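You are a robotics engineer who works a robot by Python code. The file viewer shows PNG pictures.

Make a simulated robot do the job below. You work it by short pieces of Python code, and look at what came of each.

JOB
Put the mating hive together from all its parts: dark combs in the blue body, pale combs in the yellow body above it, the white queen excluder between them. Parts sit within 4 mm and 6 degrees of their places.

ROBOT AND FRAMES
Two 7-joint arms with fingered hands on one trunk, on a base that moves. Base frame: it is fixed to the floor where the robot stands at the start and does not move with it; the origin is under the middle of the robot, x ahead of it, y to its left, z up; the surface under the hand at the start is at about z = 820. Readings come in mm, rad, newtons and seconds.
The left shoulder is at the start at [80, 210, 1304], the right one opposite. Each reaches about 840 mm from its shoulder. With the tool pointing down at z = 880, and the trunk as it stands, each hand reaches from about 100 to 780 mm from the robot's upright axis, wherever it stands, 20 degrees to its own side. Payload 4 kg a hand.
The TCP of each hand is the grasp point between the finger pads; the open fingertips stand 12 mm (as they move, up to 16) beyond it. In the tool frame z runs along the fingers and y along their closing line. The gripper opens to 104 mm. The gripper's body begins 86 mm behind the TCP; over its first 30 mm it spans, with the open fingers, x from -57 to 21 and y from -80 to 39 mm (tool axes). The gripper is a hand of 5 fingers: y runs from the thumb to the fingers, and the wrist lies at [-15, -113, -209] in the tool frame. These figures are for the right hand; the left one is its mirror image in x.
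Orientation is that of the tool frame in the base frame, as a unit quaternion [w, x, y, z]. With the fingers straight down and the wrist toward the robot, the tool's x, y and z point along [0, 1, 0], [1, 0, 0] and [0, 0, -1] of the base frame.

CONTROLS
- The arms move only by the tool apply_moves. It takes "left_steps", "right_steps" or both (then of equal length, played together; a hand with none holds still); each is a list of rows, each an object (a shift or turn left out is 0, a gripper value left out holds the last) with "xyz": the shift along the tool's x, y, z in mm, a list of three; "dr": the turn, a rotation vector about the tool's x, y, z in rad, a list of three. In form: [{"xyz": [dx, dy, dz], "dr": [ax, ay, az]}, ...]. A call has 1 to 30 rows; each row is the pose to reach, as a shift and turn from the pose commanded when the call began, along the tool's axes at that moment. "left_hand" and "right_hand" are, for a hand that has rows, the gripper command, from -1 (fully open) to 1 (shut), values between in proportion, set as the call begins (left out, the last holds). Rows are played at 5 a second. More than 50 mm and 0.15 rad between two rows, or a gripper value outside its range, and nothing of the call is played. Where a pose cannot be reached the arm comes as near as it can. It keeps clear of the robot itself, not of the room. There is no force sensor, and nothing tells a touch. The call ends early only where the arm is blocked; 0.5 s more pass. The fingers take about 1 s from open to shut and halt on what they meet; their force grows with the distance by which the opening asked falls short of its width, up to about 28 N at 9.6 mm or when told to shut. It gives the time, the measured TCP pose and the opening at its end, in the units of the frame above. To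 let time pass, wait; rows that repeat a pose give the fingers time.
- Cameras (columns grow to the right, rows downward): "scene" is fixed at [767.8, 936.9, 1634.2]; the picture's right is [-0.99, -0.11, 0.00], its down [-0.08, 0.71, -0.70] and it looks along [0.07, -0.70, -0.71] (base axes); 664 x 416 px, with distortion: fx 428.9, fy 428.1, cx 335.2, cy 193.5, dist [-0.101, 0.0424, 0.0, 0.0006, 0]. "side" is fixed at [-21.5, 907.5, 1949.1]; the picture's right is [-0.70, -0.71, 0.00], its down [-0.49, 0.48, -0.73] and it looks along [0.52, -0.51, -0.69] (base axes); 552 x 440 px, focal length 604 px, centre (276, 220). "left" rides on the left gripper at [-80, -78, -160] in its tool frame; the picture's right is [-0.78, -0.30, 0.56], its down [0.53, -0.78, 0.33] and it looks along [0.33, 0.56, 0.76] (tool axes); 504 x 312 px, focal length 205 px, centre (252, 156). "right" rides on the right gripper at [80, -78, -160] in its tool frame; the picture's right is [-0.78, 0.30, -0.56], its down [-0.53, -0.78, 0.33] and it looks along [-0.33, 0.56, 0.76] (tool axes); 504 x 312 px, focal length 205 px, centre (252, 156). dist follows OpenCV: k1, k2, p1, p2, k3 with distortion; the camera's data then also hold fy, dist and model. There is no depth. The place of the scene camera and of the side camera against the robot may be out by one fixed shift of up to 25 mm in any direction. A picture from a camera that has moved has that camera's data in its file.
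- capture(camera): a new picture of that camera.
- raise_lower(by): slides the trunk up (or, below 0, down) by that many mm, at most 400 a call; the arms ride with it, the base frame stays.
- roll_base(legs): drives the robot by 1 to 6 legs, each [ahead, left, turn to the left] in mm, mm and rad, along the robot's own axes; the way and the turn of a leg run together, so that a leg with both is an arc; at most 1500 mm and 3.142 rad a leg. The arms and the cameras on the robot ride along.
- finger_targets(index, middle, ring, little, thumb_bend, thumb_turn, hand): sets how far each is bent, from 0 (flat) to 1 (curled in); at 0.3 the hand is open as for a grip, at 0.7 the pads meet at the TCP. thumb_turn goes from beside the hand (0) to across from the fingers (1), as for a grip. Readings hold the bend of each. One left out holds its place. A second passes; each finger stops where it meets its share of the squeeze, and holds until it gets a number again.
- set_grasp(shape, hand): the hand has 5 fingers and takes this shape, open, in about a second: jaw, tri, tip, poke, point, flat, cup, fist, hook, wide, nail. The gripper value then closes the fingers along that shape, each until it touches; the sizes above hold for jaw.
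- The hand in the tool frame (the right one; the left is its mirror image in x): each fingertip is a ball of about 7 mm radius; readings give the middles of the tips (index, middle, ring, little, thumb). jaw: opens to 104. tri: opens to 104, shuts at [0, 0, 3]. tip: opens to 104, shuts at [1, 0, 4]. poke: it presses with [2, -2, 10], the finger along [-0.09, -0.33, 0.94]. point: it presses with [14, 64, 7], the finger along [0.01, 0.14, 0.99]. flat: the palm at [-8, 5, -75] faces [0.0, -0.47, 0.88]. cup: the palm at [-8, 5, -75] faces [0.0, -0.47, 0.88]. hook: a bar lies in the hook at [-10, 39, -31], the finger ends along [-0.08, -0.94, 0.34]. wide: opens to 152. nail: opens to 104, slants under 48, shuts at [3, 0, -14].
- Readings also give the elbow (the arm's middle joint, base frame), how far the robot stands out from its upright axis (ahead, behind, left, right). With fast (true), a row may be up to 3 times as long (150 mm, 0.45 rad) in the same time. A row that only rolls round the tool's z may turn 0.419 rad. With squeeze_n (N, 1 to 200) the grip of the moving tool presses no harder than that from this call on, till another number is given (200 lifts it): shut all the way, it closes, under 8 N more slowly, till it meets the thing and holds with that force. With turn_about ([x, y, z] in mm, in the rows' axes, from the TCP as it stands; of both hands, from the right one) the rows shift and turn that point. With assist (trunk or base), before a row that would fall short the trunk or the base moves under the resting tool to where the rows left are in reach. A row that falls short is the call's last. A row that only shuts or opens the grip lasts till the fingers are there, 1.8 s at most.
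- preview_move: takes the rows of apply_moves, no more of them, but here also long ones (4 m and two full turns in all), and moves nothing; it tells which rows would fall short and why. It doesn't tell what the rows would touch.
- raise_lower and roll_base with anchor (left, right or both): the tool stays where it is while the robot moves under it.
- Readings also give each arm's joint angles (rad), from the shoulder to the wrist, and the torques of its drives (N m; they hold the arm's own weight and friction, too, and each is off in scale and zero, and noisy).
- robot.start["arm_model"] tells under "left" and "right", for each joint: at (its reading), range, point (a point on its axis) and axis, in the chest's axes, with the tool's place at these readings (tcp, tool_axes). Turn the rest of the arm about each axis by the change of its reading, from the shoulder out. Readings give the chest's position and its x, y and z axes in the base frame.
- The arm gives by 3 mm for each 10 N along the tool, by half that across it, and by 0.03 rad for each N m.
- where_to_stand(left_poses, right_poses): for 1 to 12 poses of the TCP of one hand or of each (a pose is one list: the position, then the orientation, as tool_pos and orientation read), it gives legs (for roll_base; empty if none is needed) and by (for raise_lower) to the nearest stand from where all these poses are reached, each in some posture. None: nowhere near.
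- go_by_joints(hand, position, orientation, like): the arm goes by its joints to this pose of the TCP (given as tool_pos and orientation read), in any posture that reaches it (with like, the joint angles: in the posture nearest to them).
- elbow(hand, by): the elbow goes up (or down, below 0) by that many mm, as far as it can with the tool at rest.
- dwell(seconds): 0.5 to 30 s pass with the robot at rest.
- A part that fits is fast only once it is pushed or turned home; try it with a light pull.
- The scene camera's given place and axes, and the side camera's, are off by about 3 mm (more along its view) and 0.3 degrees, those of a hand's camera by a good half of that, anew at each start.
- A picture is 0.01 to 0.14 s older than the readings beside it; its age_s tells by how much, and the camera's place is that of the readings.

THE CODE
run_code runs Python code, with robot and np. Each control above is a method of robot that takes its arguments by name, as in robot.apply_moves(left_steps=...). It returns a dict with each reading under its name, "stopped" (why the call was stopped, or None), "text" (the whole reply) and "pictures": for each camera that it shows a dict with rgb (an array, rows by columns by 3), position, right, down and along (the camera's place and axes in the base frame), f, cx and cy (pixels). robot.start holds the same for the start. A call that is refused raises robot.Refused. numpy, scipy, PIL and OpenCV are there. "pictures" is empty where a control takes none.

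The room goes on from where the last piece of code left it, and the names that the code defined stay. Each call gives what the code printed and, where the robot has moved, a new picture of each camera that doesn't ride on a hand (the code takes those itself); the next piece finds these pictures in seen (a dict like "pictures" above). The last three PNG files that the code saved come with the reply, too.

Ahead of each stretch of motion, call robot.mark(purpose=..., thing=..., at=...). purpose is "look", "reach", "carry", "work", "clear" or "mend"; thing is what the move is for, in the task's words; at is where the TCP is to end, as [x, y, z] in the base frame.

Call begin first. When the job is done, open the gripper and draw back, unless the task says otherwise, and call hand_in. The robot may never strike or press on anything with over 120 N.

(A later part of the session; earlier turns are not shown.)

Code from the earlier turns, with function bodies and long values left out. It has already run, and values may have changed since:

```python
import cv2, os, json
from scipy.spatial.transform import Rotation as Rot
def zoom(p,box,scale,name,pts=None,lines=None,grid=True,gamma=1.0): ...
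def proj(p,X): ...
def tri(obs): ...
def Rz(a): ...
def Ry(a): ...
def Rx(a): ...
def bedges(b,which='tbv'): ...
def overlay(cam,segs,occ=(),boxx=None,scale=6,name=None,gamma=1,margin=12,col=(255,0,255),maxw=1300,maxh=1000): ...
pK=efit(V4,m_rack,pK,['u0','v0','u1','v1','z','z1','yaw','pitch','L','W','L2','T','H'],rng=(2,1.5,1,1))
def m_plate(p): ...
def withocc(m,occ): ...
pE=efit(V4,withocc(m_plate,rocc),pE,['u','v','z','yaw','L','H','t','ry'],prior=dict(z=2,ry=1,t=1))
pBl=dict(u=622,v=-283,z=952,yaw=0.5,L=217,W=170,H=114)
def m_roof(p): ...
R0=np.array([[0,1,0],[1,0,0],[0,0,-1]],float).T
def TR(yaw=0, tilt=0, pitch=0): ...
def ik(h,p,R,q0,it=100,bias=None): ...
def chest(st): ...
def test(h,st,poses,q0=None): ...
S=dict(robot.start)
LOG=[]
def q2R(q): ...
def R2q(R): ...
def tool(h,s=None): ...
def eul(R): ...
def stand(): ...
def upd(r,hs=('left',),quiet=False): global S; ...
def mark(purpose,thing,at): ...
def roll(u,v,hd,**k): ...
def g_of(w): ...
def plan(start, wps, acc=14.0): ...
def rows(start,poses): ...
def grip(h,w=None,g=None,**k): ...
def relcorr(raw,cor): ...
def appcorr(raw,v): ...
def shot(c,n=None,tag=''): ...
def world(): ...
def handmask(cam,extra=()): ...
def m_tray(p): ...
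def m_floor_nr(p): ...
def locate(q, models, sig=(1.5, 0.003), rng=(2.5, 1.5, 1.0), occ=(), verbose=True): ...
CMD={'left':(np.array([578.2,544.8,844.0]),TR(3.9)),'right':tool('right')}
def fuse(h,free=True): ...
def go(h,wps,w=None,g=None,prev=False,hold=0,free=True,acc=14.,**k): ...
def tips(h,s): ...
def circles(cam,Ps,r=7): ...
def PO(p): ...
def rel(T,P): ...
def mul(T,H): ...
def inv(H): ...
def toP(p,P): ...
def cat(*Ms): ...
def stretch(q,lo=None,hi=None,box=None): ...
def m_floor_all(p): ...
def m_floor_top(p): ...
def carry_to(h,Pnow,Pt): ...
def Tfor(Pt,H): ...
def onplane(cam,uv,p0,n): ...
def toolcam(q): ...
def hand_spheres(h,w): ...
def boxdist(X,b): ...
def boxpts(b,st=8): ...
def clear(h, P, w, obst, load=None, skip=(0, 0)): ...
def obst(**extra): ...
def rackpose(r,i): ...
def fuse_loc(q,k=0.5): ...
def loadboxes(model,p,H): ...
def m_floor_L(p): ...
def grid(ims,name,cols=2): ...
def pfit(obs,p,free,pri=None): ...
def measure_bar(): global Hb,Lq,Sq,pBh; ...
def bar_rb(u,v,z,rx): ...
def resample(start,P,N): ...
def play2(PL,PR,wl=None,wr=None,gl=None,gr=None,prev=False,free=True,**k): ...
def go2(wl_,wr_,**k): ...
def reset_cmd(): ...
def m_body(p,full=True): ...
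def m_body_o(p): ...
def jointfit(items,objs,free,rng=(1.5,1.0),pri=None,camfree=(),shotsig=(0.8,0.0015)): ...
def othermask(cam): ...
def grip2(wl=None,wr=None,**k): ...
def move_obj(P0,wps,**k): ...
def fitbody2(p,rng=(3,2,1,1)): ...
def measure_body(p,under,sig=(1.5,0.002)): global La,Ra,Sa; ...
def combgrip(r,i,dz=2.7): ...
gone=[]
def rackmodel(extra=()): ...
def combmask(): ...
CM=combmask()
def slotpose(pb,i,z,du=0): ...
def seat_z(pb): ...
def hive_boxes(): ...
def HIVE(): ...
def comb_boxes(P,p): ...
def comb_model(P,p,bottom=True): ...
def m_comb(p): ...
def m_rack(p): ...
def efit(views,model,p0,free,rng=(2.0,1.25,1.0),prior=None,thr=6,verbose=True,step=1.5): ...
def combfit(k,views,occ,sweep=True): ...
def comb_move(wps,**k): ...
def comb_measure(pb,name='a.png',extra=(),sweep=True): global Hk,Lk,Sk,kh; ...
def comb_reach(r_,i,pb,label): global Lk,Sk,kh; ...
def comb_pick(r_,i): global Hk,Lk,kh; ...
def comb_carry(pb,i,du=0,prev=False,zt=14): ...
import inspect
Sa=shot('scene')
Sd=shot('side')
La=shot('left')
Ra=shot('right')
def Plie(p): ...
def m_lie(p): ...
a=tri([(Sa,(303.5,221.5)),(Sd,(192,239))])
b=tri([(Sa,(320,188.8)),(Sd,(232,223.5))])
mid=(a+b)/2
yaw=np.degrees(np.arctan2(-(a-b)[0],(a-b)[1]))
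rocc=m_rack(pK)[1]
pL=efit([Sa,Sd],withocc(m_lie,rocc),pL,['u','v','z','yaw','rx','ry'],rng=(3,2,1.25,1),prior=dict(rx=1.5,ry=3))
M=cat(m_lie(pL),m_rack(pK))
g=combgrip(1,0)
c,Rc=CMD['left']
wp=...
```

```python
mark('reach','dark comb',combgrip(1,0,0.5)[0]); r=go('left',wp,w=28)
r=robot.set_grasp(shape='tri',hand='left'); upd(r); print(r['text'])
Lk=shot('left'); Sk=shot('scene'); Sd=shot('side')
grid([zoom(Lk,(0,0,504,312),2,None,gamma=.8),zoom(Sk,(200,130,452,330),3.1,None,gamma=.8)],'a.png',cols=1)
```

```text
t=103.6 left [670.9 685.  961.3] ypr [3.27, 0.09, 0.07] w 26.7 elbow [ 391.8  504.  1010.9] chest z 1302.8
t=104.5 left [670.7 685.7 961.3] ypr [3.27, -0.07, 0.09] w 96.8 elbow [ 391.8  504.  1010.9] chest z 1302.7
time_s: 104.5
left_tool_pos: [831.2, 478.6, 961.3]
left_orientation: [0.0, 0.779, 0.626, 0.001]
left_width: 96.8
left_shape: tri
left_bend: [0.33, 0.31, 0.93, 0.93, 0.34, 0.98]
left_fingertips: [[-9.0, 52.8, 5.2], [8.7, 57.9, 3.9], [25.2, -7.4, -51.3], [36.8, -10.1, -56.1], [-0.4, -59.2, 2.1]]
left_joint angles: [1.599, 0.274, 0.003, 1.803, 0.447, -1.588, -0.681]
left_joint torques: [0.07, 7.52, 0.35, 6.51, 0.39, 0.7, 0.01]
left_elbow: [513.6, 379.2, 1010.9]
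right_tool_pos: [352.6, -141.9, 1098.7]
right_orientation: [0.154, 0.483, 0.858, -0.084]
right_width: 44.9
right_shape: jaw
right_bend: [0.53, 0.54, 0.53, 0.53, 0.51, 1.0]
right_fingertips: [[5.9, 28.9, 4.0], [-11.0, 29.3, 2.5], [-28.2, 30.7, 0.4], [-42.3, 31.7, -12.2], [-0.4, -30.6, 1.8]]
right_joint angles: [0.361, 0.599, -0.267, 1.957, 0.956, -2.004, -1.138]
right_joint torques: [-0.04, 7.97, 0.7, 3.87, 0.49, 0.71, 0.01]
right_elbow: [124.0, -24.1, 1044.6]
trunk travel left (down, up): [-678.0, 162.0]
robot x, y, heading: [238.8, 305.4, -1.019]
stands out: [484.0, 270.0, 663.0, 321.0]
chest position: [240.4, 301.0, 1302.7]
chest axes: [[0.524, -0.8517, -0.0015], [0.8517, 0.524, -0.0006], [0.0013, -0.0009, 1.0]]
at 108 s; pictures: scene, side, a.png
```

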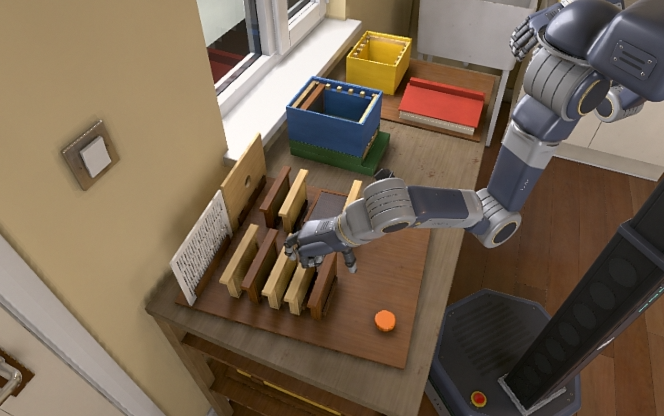

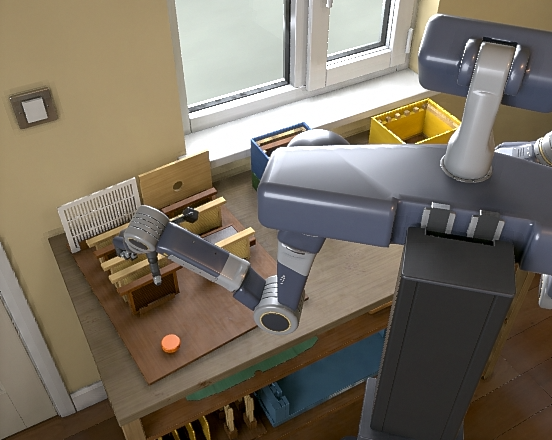

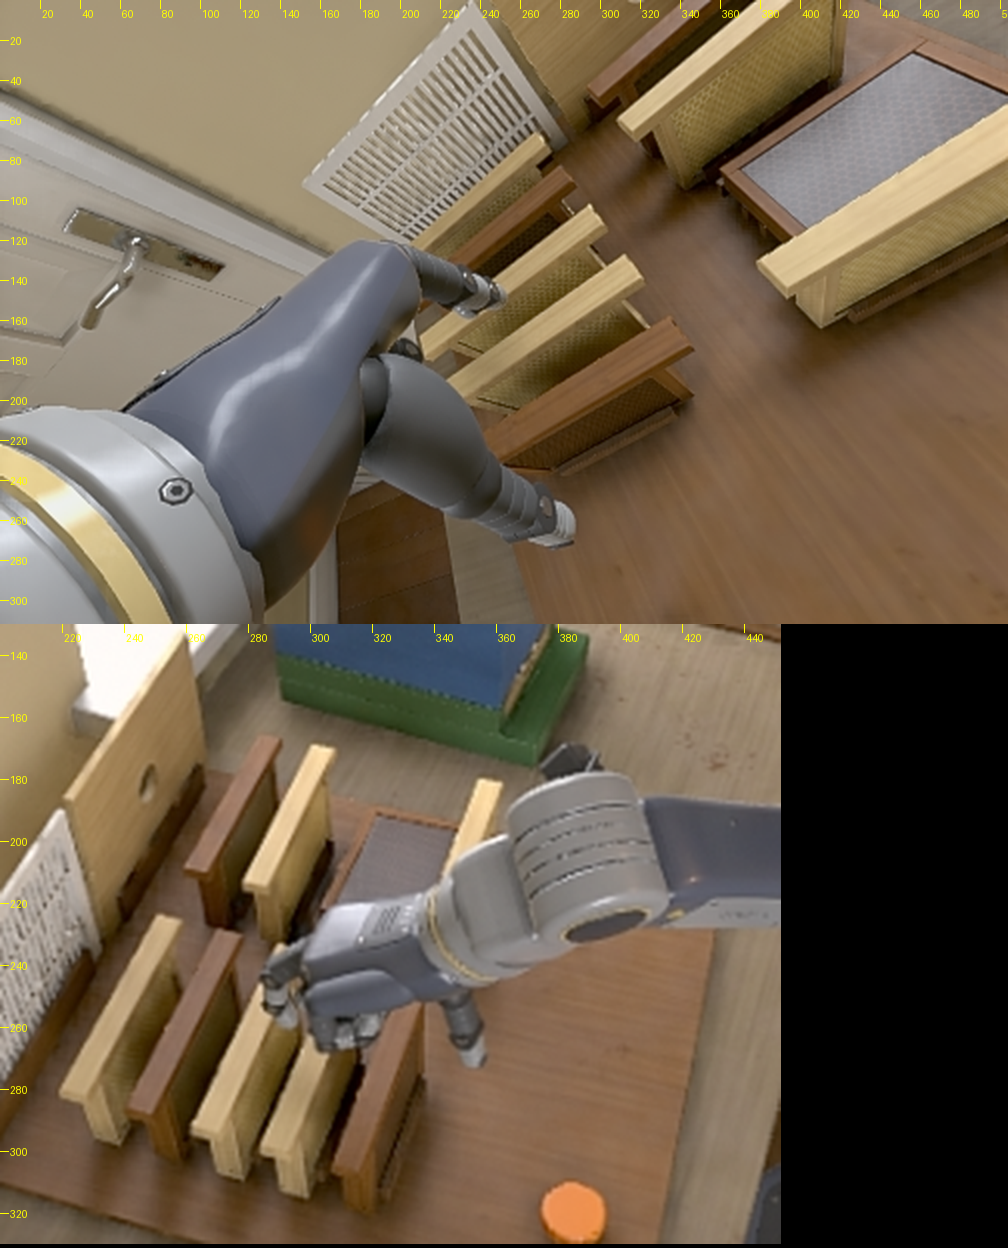

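```python
SHAPE={'left':'tri','right':'jaw'}
_hs=hand_spheres
def hand_spheres(h,w):
    if SHAPE[h]!='tri': return _hs(h,w)
    t=w/2+7; Sp=[]
    for x,z0 in[(-9,4),(9,4)]:
        pts=np.array([(x,t,z0+3),(x,t+6,z0-14),(x,min(t+16,60),z0-36),(x,22,-75)])
        for i in range(3):
            for f in np.linspace(0,1,5)[:-1]: Sp.append((*(pts[i]+f*(pts[i+1]-pts[i])),7+i))
    for x in(27,43):
        pts=np.array([(x,-8,-51),(x,5,-30),(x,30,-30),(x,22,-75)])
        for i in range(3):
            for f in np.linspace(0,1,5)[:-1]: Sp.append((*(pts[i]+f*(pts[i+1]-pts[i])),8+i))
    Sp=np.array(Sp,float)
    if h=='right': Sp[:,0]*=-1
    return np.r_[Sp,_hs(h,w)[48:]]
def rack_all(): return cat(m_rack(pK),m_lie(pL)) if pL else m_rack(pK)
Lk['mask']=handmask('left')
locate(Lk,[rack_all()]); 
others=m_rack(dict(pK,gone=gone+[(1,0)]))[1]
kh=efit([Lk,Sd],withocc(lambda p:comb_model(PO(p),pK,False),others),rackpose(1,0),['u','v','yaw','ry'],prior=dict(u=3,v=3,yaw=1,ry=2)); print({a:round(float(b),1) for a,b in rackpose(1,0).items()})
print(CMD['left'][0],eul(CMD['left'][1]))
pL2=efit([Lk,Sa],withocc(m_lie,m_rack(pK)[1]),pL,['u','v','z','yaw','rx','ry'],rng=(2,1.25,1),prior=dict(rx=1.5,ry=3))
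overlay(Lk,*cat(rack_all(),m_plate(pE)),boxx=(140,0,504,260),scale=3.6,gamma=.75,name='a.png')
```

```text
located tool [670.9 685.8 961.1] [3.33, -0.02, 0.16] read [670.7 685.7 961.3] [3.27, -0.07, 0.09] n 1322 med 0.19
{'u': 669.77, 'v': 687.73, 'yaw': 5.25, 'ry': 1.81} [(133, 0.14), (130, 0.09)]
{'u': 669.7, 'v': 687.4, 'z': 915.4, 'yaw': 5.1, 'rx': 0.0, 'ry': 0.0}
[670.8 686.9 960.6] [3.18, 0.02, 0.02]
{'u': 703.3, 'v': 473.38, 'z': 847.31, 'yaw': 6.02, 'rx': 3.89, 'ry': -3.59} [(144, 0.09), (132, 0.2)]
at 108 s; pictures: a.png
```

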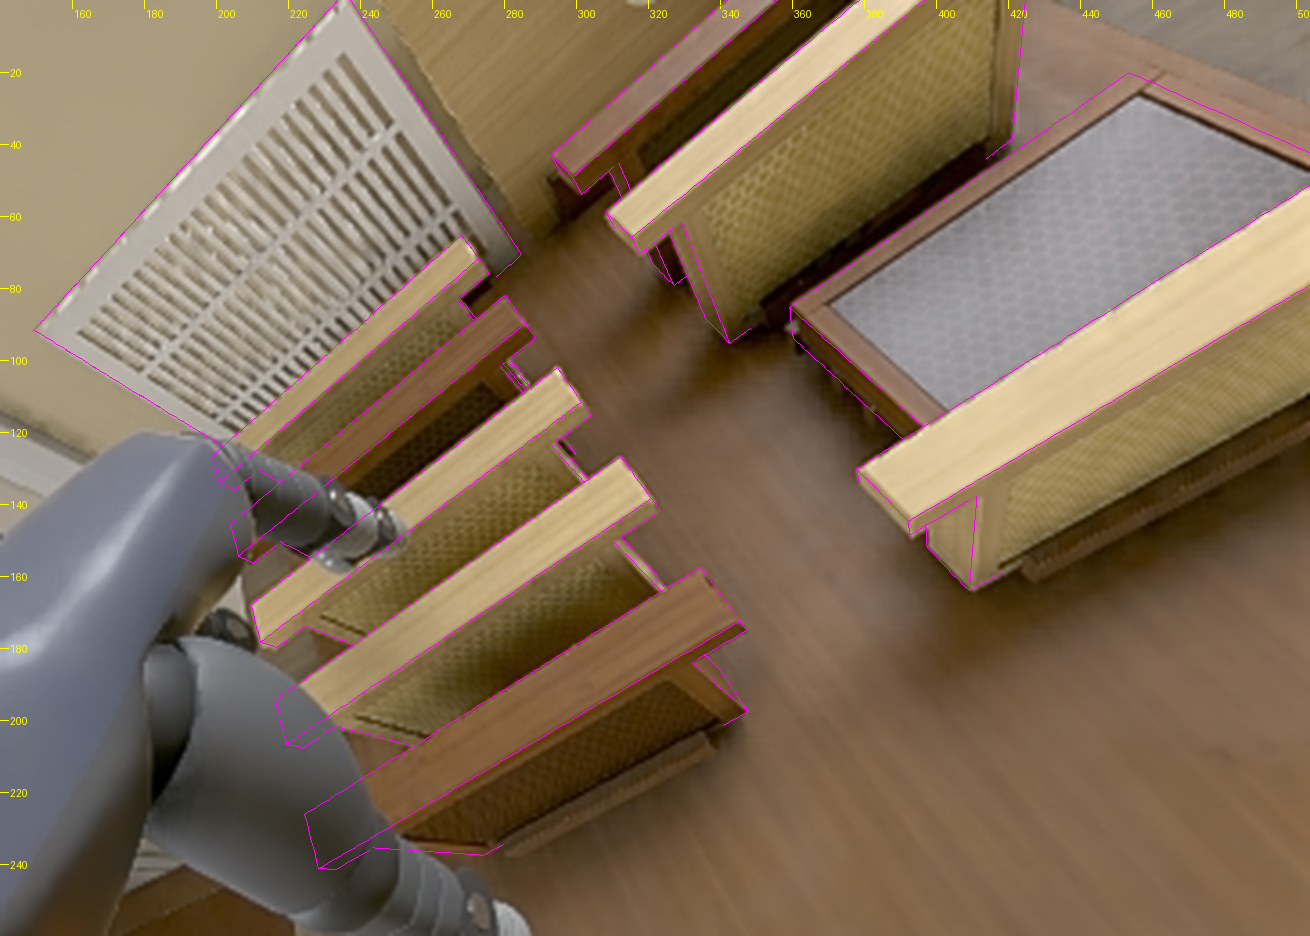

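```python
pL=pL2
k=kh; d=Rz(np.radians(k['yaw']))@[1,0,0]
r=go('left',[(np.array([k['u'],k['v'],pK['z']+20])+d*1.0,TR(k['yaw']-1),8)],w=28); print(S['left_fingertips'],S['left_bend'])
```

```text
t=110.9 left [668.2 688.1 934. ] ypr [4.09, 0.09, 0.07] w 32.6 elbow [ 376.6  492.  1004.9] chest z 1302.8
[[-8.7, 22.3, 4.5], [8.6, 25.1, 4.0], [24.8, -7.0, -54.5], [36.4, -9.3, -61.4], [-0.8, -24.1, 3.0]] [0.57, 0.56, 0.95, 0.96, 0.58, 1.0]
at 111 s; pictures: scene, side
```

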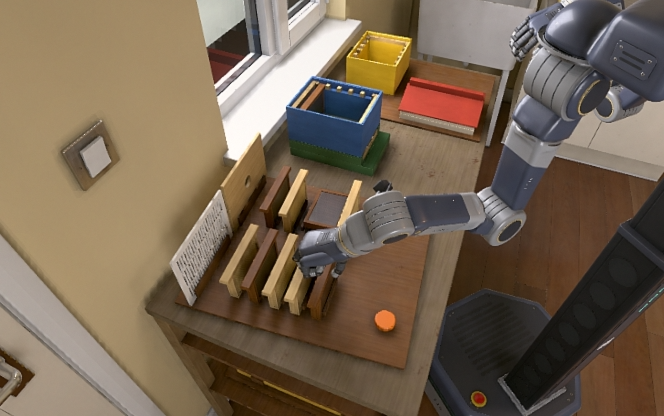

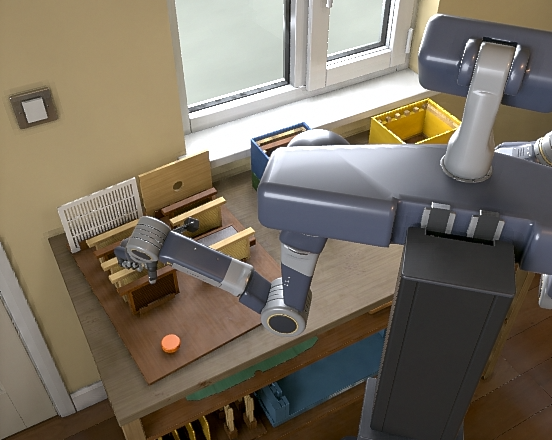

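```python
Lk=shot('left',3); Lk['mask']=CM; locate(Lk,[rack_all()]); print(CMD['left'][0]); fuse_loc(Lk,0.5); print(CMD['left'][0])
r=go('left',[(np.array([k['u'],k['v'],pK['z']+0.3])+d*0.5,TR(k['yaw']-1),10)],g=0.54); print(S['left_fingertips'])
r=grip('left',g=1.0); print(S['left_bend'])
gone.append((1,0))
Lk=shot('left'); Lk['mask']=CM
locate(Lk,[rack_all()],occ=m_comb(k)[1])
kh=efit([Lk],withocc(lambda p:comb_model(PO(p),pK,False),m_rack(pK)[1]),k,['u','v','z','yaw','ry'],prior=dict(u=2,v=1.5,z=0.3,yaw=2,ry=3),rng=(3,2,1,1))
Hk=rel(Lk['tool'],PO(kh)); print('in hand',Hk[0])
overlay(Lk,*cat(rack_all(),m_comb(kh)),boxx=(170,90,400,290),scale=5,gamma=.7,name='a.png')
```

```text
located tool [667.5 689.4 934. ] [4.17, 0.05, 0.01] read [668.2 688.1 934. ] [4.09, 0.09, 0.07] n 1363 med 0.2
[670.1 687.9 935.1]
[668.8 688.7 934.1]
t=112.0 left [669.2 685.3 916.3] ypr [4.09, 0.25, 0.06] w 24.3 elbow [ 376.2  485.9 1004.7] chest z 1302.7
[[-7.9, 18.8, 4.1], [8.7, 19.4, 3.9], [24.3, -7.5, -56.1], [37.6, -7.7, -62.4], [0.1, -21.3, 3.9]]
t=113.4 left [669.3 685.4 916.2] ypr [4.09, 0.09, 0.07] w 13.5 elbow [ 376.2  485.9 1004.7] chest z 1302.7
[[-10.3, 12.9, 4.0], [10.4, 14.3, 2.8], [24.7, -6.9, -61.3], [35.3, -8.0, -67.4], [-0.3, -15.1, 2.5]]
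[0.65, 0.66, 0.99, 1.0, 0.64, 1.0]
located tool [669.4 685.9 916.5] [4.09, -0.05, 0.0] read [669.3 685.4 916.2] [4.09, 0.09, 0.07] n 1219 med 0.2
{'u': 669.71, 'v': 687.64, 'z': 915.34, 'yaw': 4.03, 'ry': 3.22} [(139, 0.1)]
in hand [1.7 0.5 1.1]
at 113 s; pictures: scene, side, a.png
```

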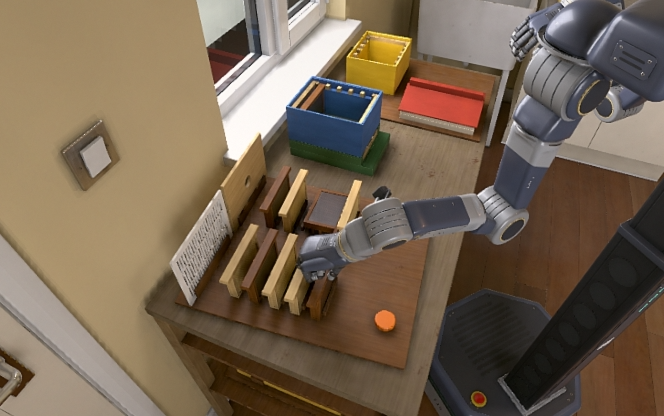

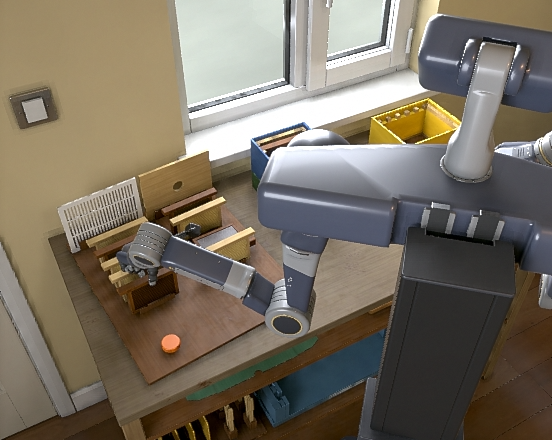

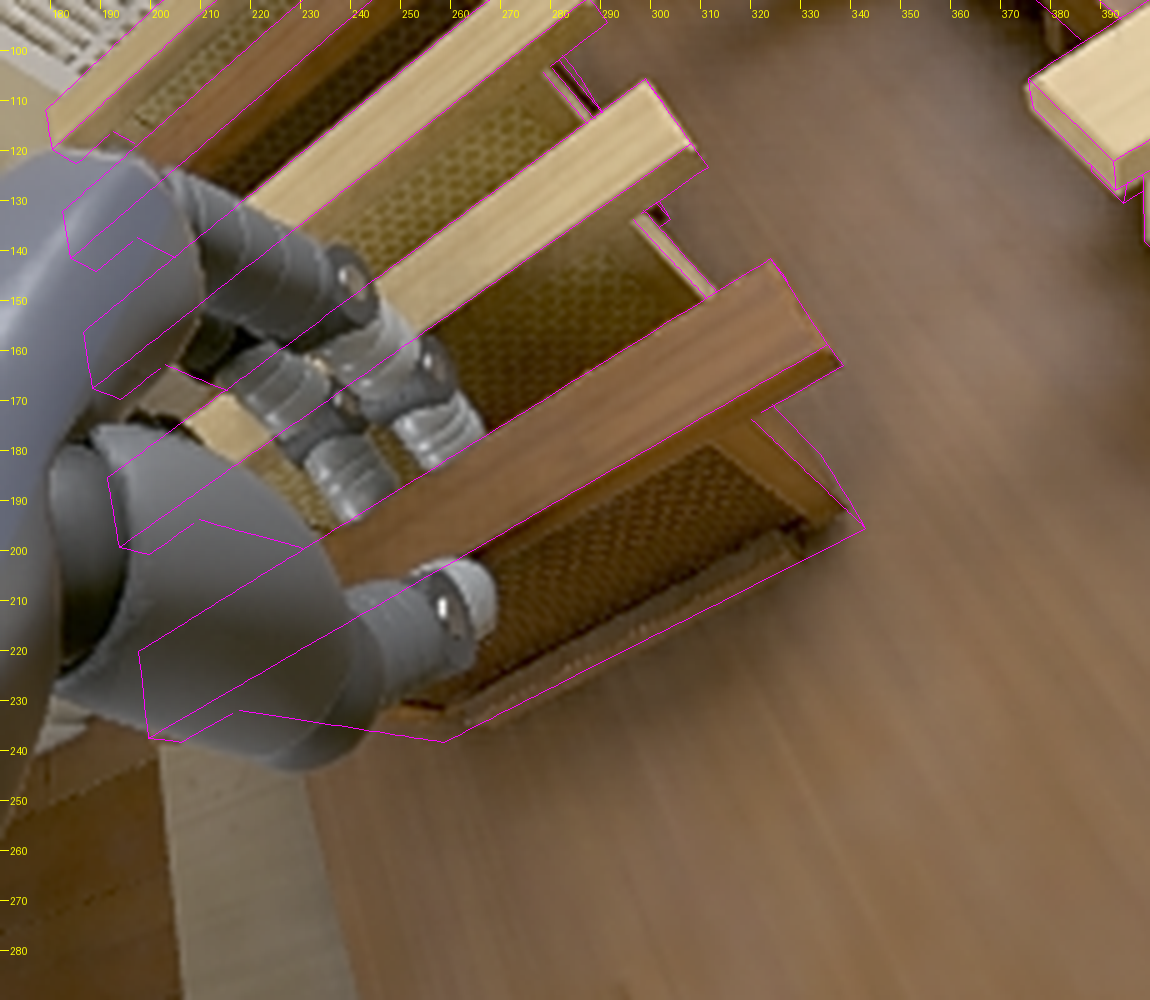

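```python
Sk=shot('scene',6); Sd=shot('side',6)
def tipcirc(cam,T,tips,r=7):
    L=[]
    for t in tips:
        X=T[0]+T[1]@np.array(t); d_=X-cam['position']; a=np.cross(d_,[0,0,1.]); a/=np.linalg.norm(a); b=np.cross(d_,a); b/=np.linalg.norm(b)
        th=np.linspace(0,2*np.pi,30); L.append(([tuple(x) for x in proj(cam,X+r*(np.outer(np.cos(th),a)+np.outer(np.sin(th),b)))],(0,255,0)))
    return L
def seglines(cam,segs): return [([tuple(x) for x in proj(cam,np.linspace(np.asarray(s)[0],np.asarray(s)[1],8))],(255,0,255)) for s in segs]
tp=[S['left_fingertips'][i] for i in(0,1,4)]; T=Lk['tool']; tb=bedges(m_comb(kh)[1][0],'tb')
ims=[zoom(Lk,(220,150,290,230),10,None,lines=tipcirc(Lk,T,tp)+seglines(Lk,tb),gamma=.7),zoom(Lk,(220,150,290,230),10,None,gamma=.7)]
for c in(Sk,Sd):
    uv=proj(c,T[0])[0].astype(int); bx=(uv[0]-22,uv[1]-25,uv[0]+22,uv[1]+20)
    ims+=[zoom(c,bx,16,None,lines=tipcirc(c,T,tp)+seglines(c,tb),gamma=.7),zoom(c,bx,16,None,gamma=.7)]
grid(ims[:2],'a.png'); grid(ims[2:],'b.png')
```

```text
at 113 s; pictures: a.png, b.png
```

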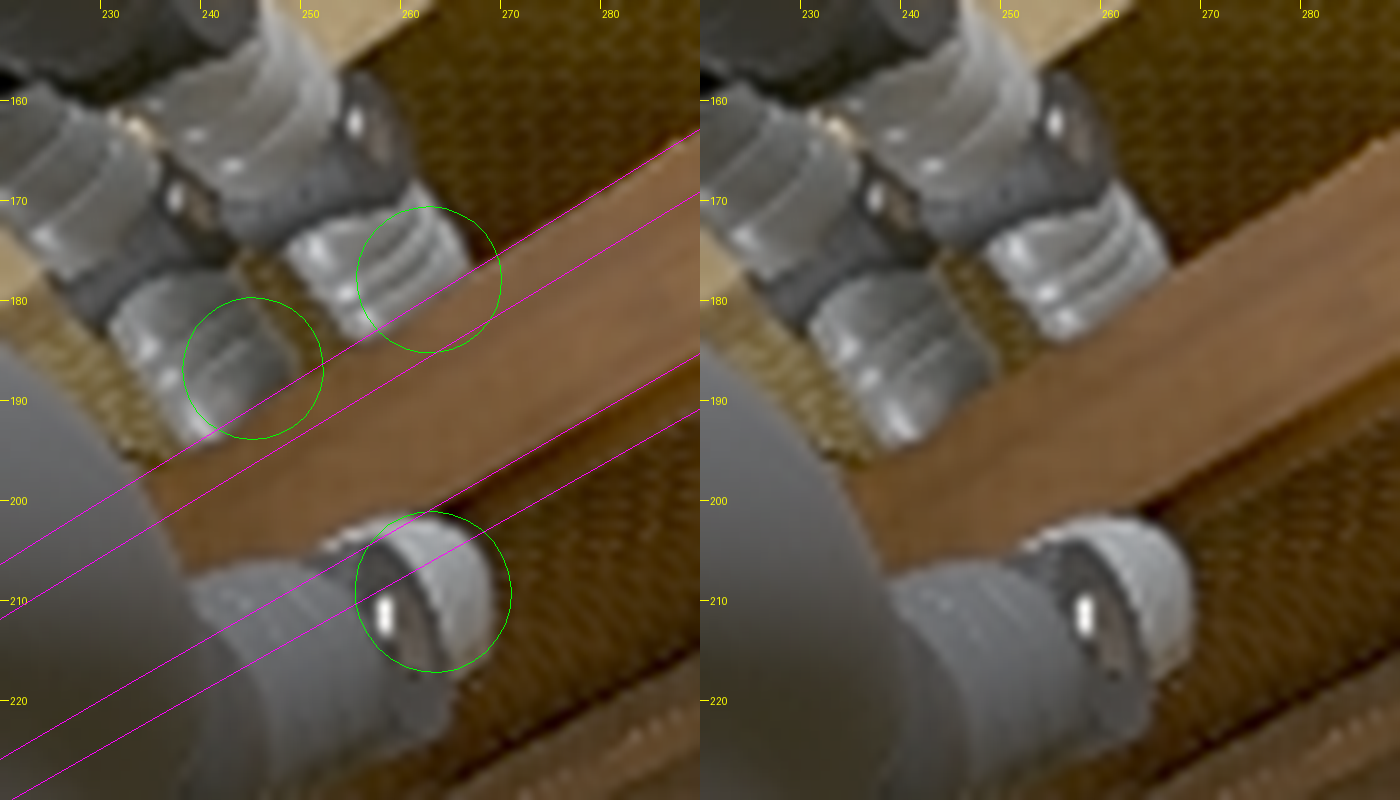

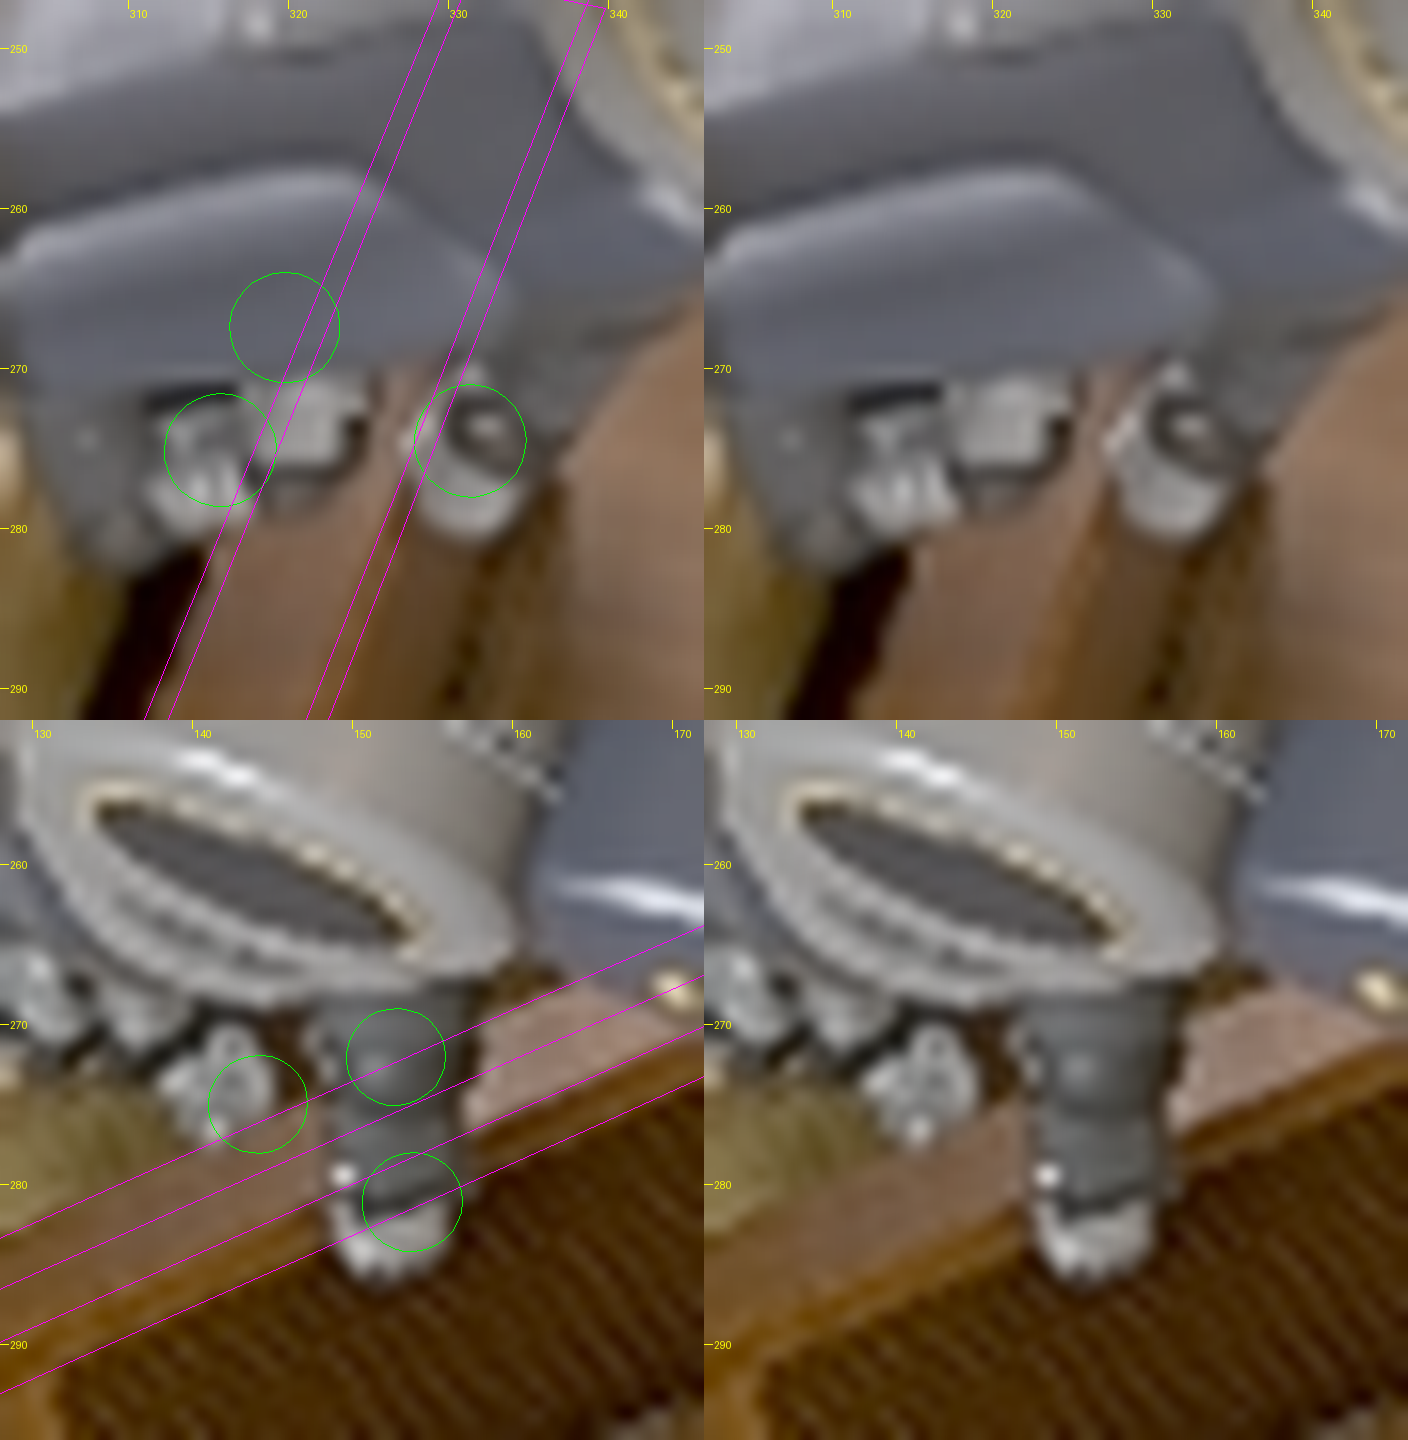

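```python
mark('carry','dark comb',slotpose(pBl,3,seat_z(pBl)+6)[0])
c,Rc=CMD['left']; r=go('left',[(c+[0,0,13],Rc,7)],free=False); print(S['left_fingertips'])
def inhand(k,verbose=True):
    global Lk
    Lk=shot('left'); Lk['mask']=CM; k=toP(k,mul(tool('left'),Hk))
    locate(Lk,[rack_all(),m_body(pBl)],occ=m_comb(k)[1]); k=toP(k,mul(Lk['tool'],Hk))
    k=efit([Lk],withocc(m_comb,m_rack(pK)[1]),k,['u','v','z','yaw','ry','rx'],prior=dict(u=2,v=1.5,z=1.5,yaw=2,ry=3,rx=1),rng=(3,2,1,1))
    H=rel(Lk['tool'],PO(k)); print('in hand',H[0],np.degrees(Rot.from_matrix(R0@H[1]).as_rotvec())); return k,H
k2,H2=inhand(kh)
overlay(Lk,*cat(rack_all(),m_comb(k2)),boxx=(170,90,400,290),scale=5,gamma=.7,name='a.png')
```

```text
t=114.4 left [671.2 686.4 931. ] ypr [4.09, 0.09, 0.07] w 14.1 elbow [ 379.8  492.1 1004.7] chest z 1302.7
[[-7.1, 14.5, 4.0], [10.4, 14.3, 2.8], [25.0, -4.0, -66.5], [36.6, -4.9, -70.6], [-0.8, -14.6, 2.0]]
located tool [671.1 687.9 930.6] [4.0, -0.0, 0.03] read [671.2 686.4 931. ] [4.09, 0.09, 0.07] n 1183 med 0.17
{'u': 671.79, 'v': 689.78, 'z': 925.87, 'yaw': 5.83, 'ry': 0.96, 'rx': 0.98} [(186, 0.14)]
in hand [1.8 0.8 4.8] [0.9 1.  1.8]
at 114 s; pictures: scene, side, a.png
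```

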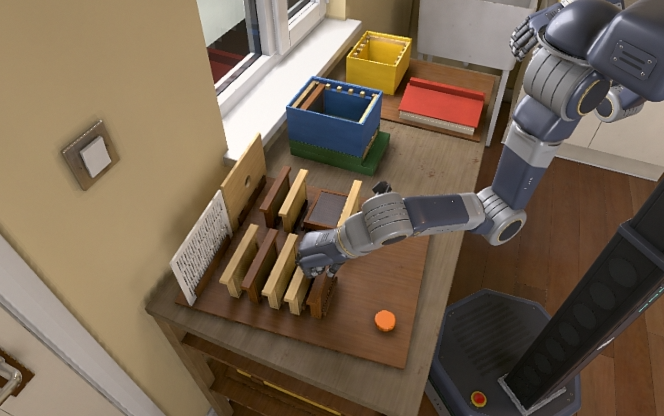

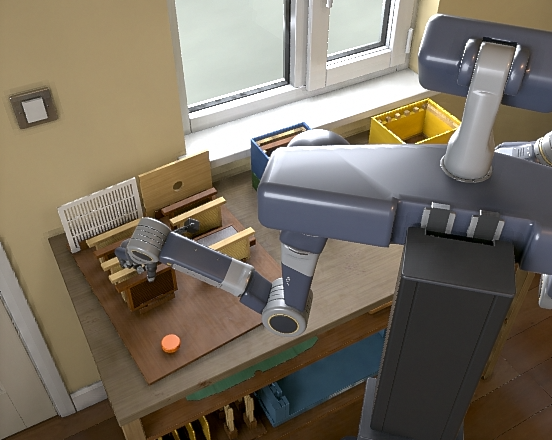

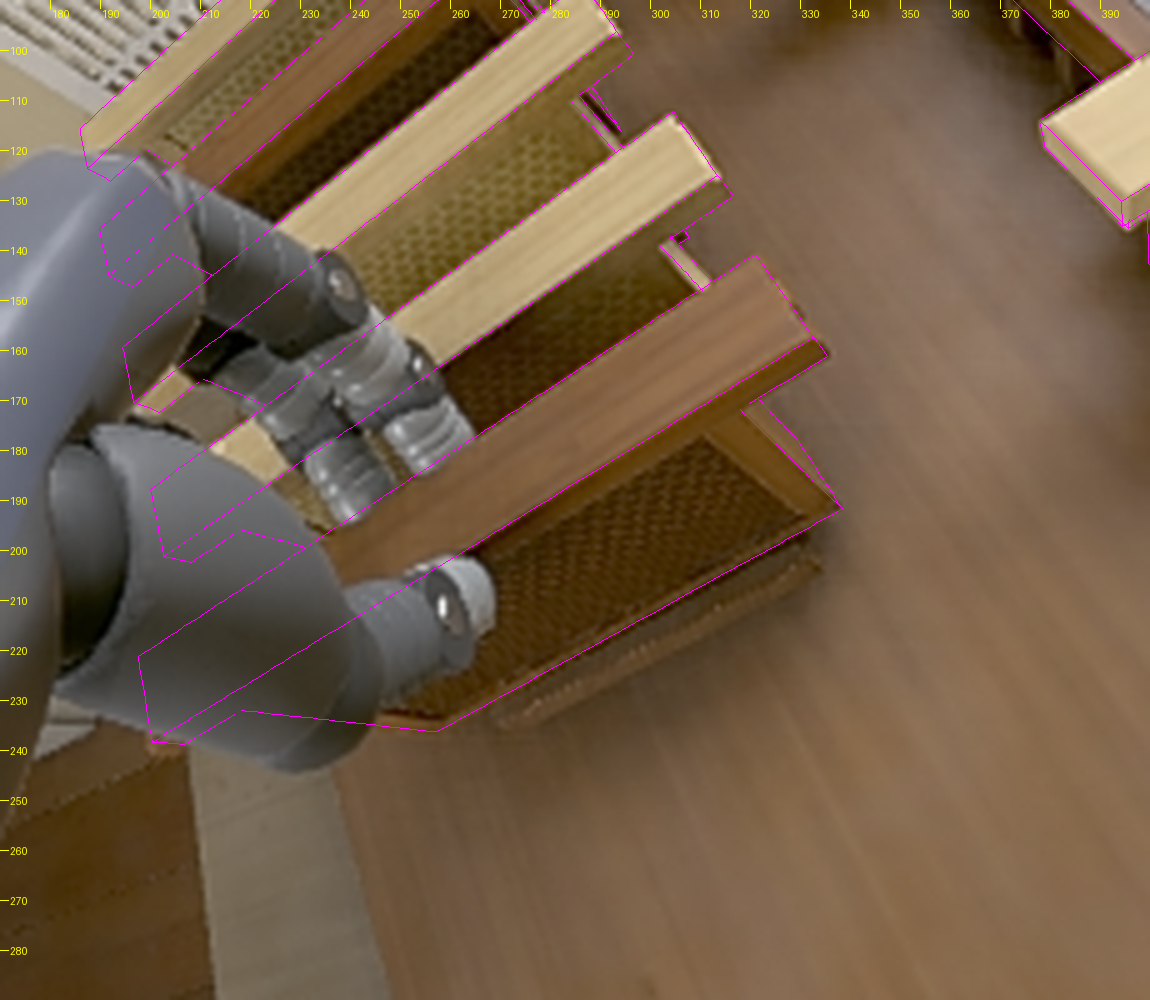

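```python
Sk2=shot('scene',6); Sd2=shot('side',6)
def armmask(cam,h='left',w=15,T=None):
    T=T or tool(h); mk=np.zeros(cam['rgb'].shape[:2],np.uint8); Sp=hand_spheres(h,w); X=Sp[:,:3]@T[1].T+T[0]
    for x,r_ in zip(X,Sp[:,3]):
        uv=proj(cam,x)[0]; cv2.circle(mk,(int(uv[0]),int(uv[1])),int(r_*cam['f']/((x-cam['position'])@cam['along'])+2),1,-1)
    return mk>0
for c in(Sk2,Sd2,Sk,Sd): c['mask']=armmask(c)
for vs in([Sk,Sd],[Sk2,Sd2],[Lk,Sk2,Sd2]):
    k3=efit(vs,withocc(m_comb,m_rack(pK)[1]),kh if vs[0] is Sk else k2,['u','v','z','yaw','ry','rx'],prior=dict(u=3,v=3,z=4,yaw=2,ry=3,rx=2),rng=(2,1.5,1,1))
ims=[]
for c0,c in((Sk,Sk2),(Sd,Sd2)):
    uv=proj(c,T[0])[0].astype(int); bx=(uv[0]-40,uv[1]-35,uv[0]+40,uv[1]+55)
    ims+=[overlay(c0,*m_comb(kh),boxx=bx,scale=8,gamma=.7),overlay(c,*m_comb(k3),boxx=bx,scale=8,gamma=.7)]
grid(ims,'b.png'); print(S['left_joint torques'],LOG[-2]['left_joint torques'])
```

```text
{'u': 670.31, 'v': 687.55, 'z': 914.28, 'yaw': 5.64, 'ry': 4.15, 'rx': 1.91} [(81, 0.14), (133, 0.15)]
{'u': 670.89, 'v': 688.99, 'z': 928.04, 'yaw': 6.99, 'ry': 0.47, 'rx': 1.12} [(73, 0.13), (121, 0.12)]
{'u': 670.75, 'v': 689.38, 'z': 927.82, 'yaw': 6.25, 'ry': 0.65, 'rx': 1.14} [(186, 0.16), (76, 0.17), (122, 0.18)]
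[0.2, 8.0, 0.68, 6.95, 0.47, 0.67, 0.01] [-0.3, 7.16, 0.48, 7.26, 0.42, 0.66, 0.05]
at 114 s; pictures: b.png
```

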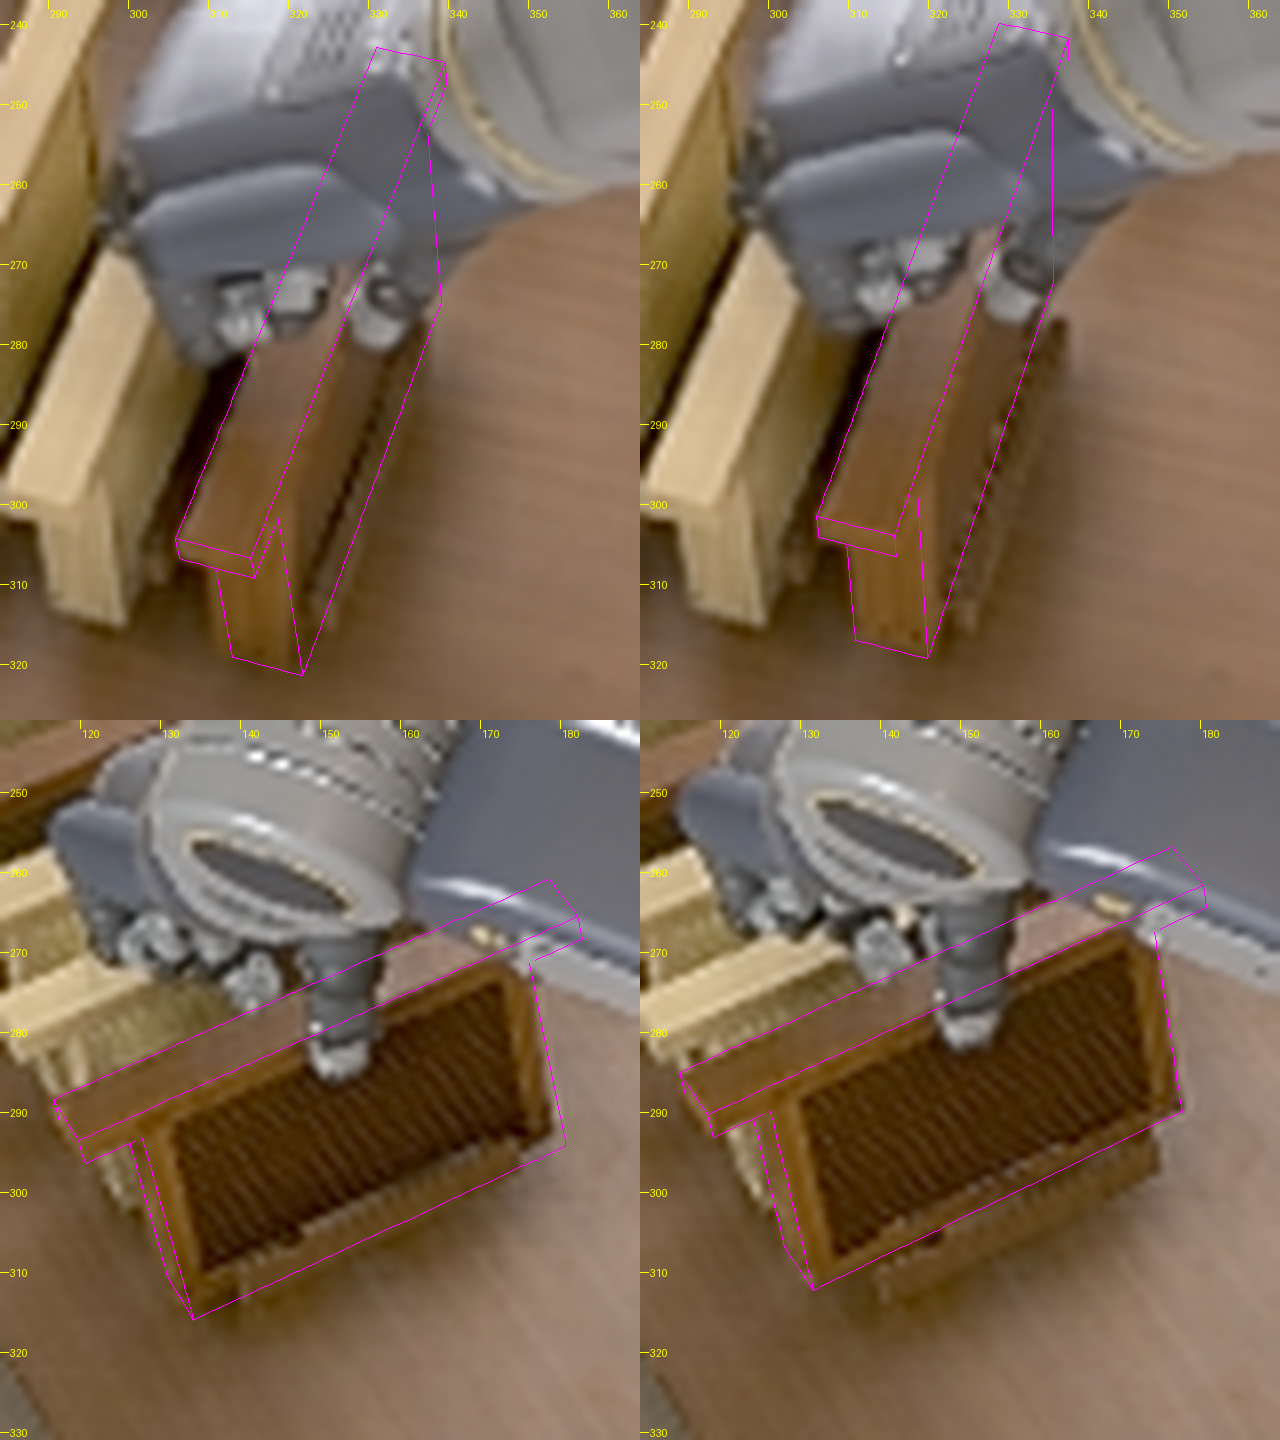

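```python
L_a=Lk; r=robot.dwell(seconds=2); upd(r); print(S['left_fingertips'])
Lk=shot('left'); Lk['mask']=CM; locate(Lk,[rack_all()],occ=m_comb(k3)[1])
for q in(L_a,Lk):
    k4=efit([q],withocc(m_comb,m_rack(pK)[1]),k3,['u','v','z','yaw','ry'],prior=dict(u=2,v=1,z=1,yaw=2,ry=3),rng=(2,1,1)); print(rel(q['tool'],PO(k4))[0])
df=np.abs(Lk['rgb'].astype(float)-L_a['rgb'])*6
grid([zoom(Lk,(200,120,360,250),4,None,gamma=.7),zoom(df,(200,120,360,250),4,None)],'a.png')
```

```text
t=116.4 left [671.2 685.9 931. ] ypr [4.09, 0.09, 0.07] w 13.8 elbow [ 379.8  492.1 1004.7] chest z 1302.7
[[-7.1, 14.5, 4.0], [10.4, 14.3, 2.8], [25.0, -4.0, -66.5], [36.6, -4.9, -70.6], [0.5, -14.7, 2.2]]
located tool [671.  687.5 930.8] [4.02, 0.05, 0.02] read [671.2 685.9 931. ] [4.09, 0.09, 0.07] n 1199 med 0.18
{'u': 671.61, 'v': 689.61, 'z': 926.27, 'yaw': 5.89, 'ry': 0.91} [(186, 0.15)]
[1.7 0.6 4.4]
{'u': 671.49, 'v': 689.61, 'z': 926.21, 'yaw': 5.24, 'ry': 0.68} [(183, 0.15)]
[2.  0.6 4.6]
at 116 s; pictures: scene, side, a.png
```

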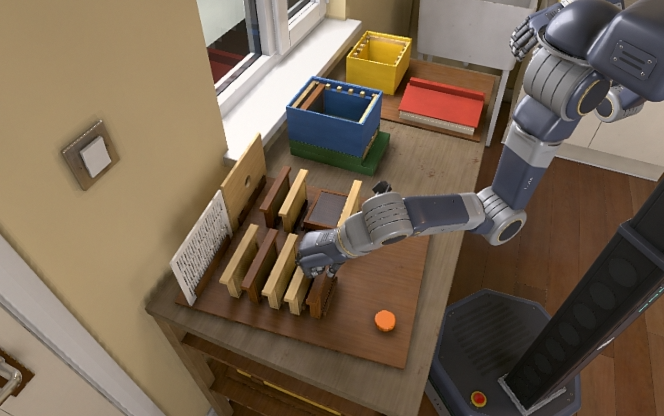

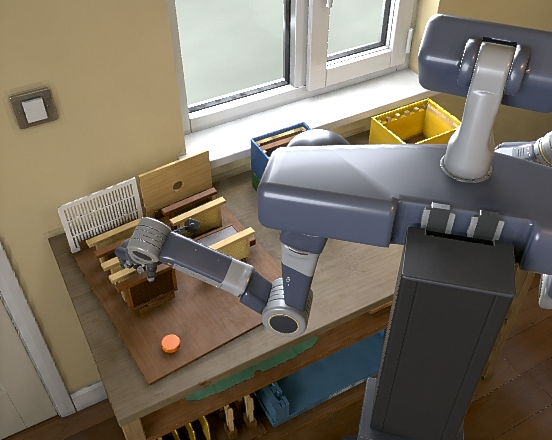

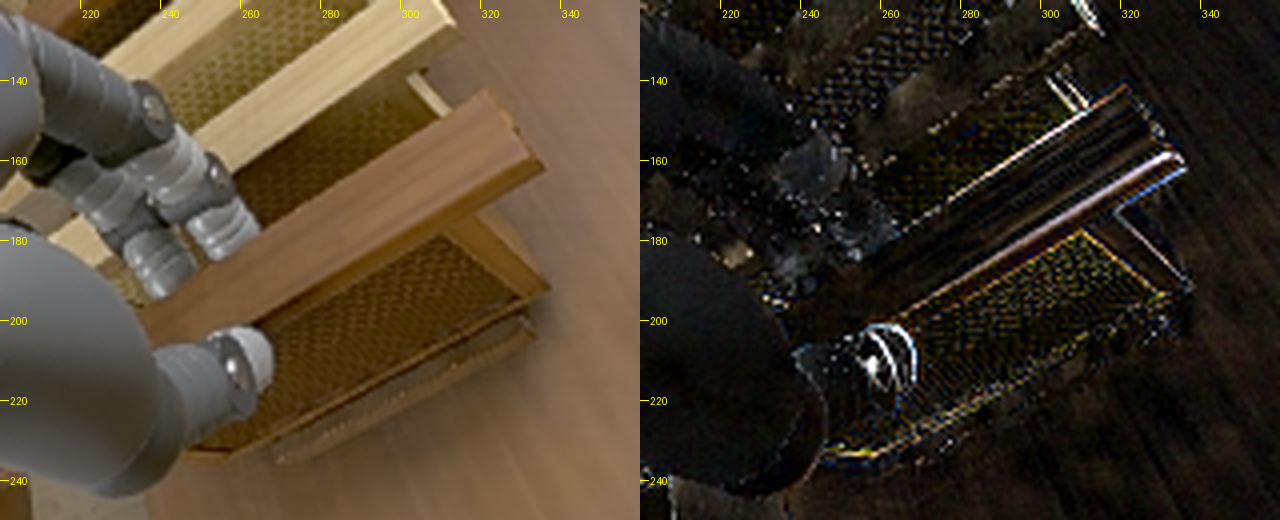

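```python
kh=dict(k4,z=927.6,v=689.2,u=671.2); Hk=rel(Lk['tool'],PO(kh)); print(Hk[0]); HK_TRI=Hk
def comb_carry(pb,i,du=0,prev=False,zt=14,up=12):
    c,Rc=CMD['left']; T0=Tfor(slotpose(pb,i,pb['z']+100,du),Hk); T1=Tfor(slotpose(pb,i,pb['z']+zt,du),Hk); top=T0[0][2]+28
    wp=[(c+[0,0,up],Rc,12,4),(np.array([c[0],c[1],top]),Rc,40,75 if top-c[2]<250 else 130),(np.array([T0[0][0],T0[0][1],top]),T0[1],40,26),(*T0,18,5),(*T1,22)]
    clear('left',plan(CMD['left'],wp),15,obst(**HIVE()),load=loadboxes(m_comb,kh,Hk),skip=(1,0))
    if prev: return go('left',wp,prev=True)
    mark('carry','dark comb' if pb is pBl else 'pale comb',Tfor(slotpose(pb,i,seat_z(pb)+6,du),Hk)[0])
    return go('left',wp)
comb_carry(pBl,3,du=-1,prev=True);
```

```text
[1.7 0.3 3.2]
25 rows; clearance: {('floor', 'load'): (42.3, 24), ('rack', 'hand'): (34.1, 1), ('rack', 'load'): (26.6, 1), ('blue', 'hand'): (40.6, 24), ('blue', 'load'): (5.5, 24), ('combs', 'hand'): (21.4, 24), ('combs', 'load'): (17.6, 21.5)}
25 rows; every row is in reach
left fingertips at the last pose, as now bent (base frame): [[904.0, -55.0, 1004.0], [910.0, -37.0, 1005.0], [896.0, -16.0, 1073.0], [899.0, -4.0, 1077.0], [879.0, -38.0, 1005.0]]
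at 116 s; pictures: scene, side
```

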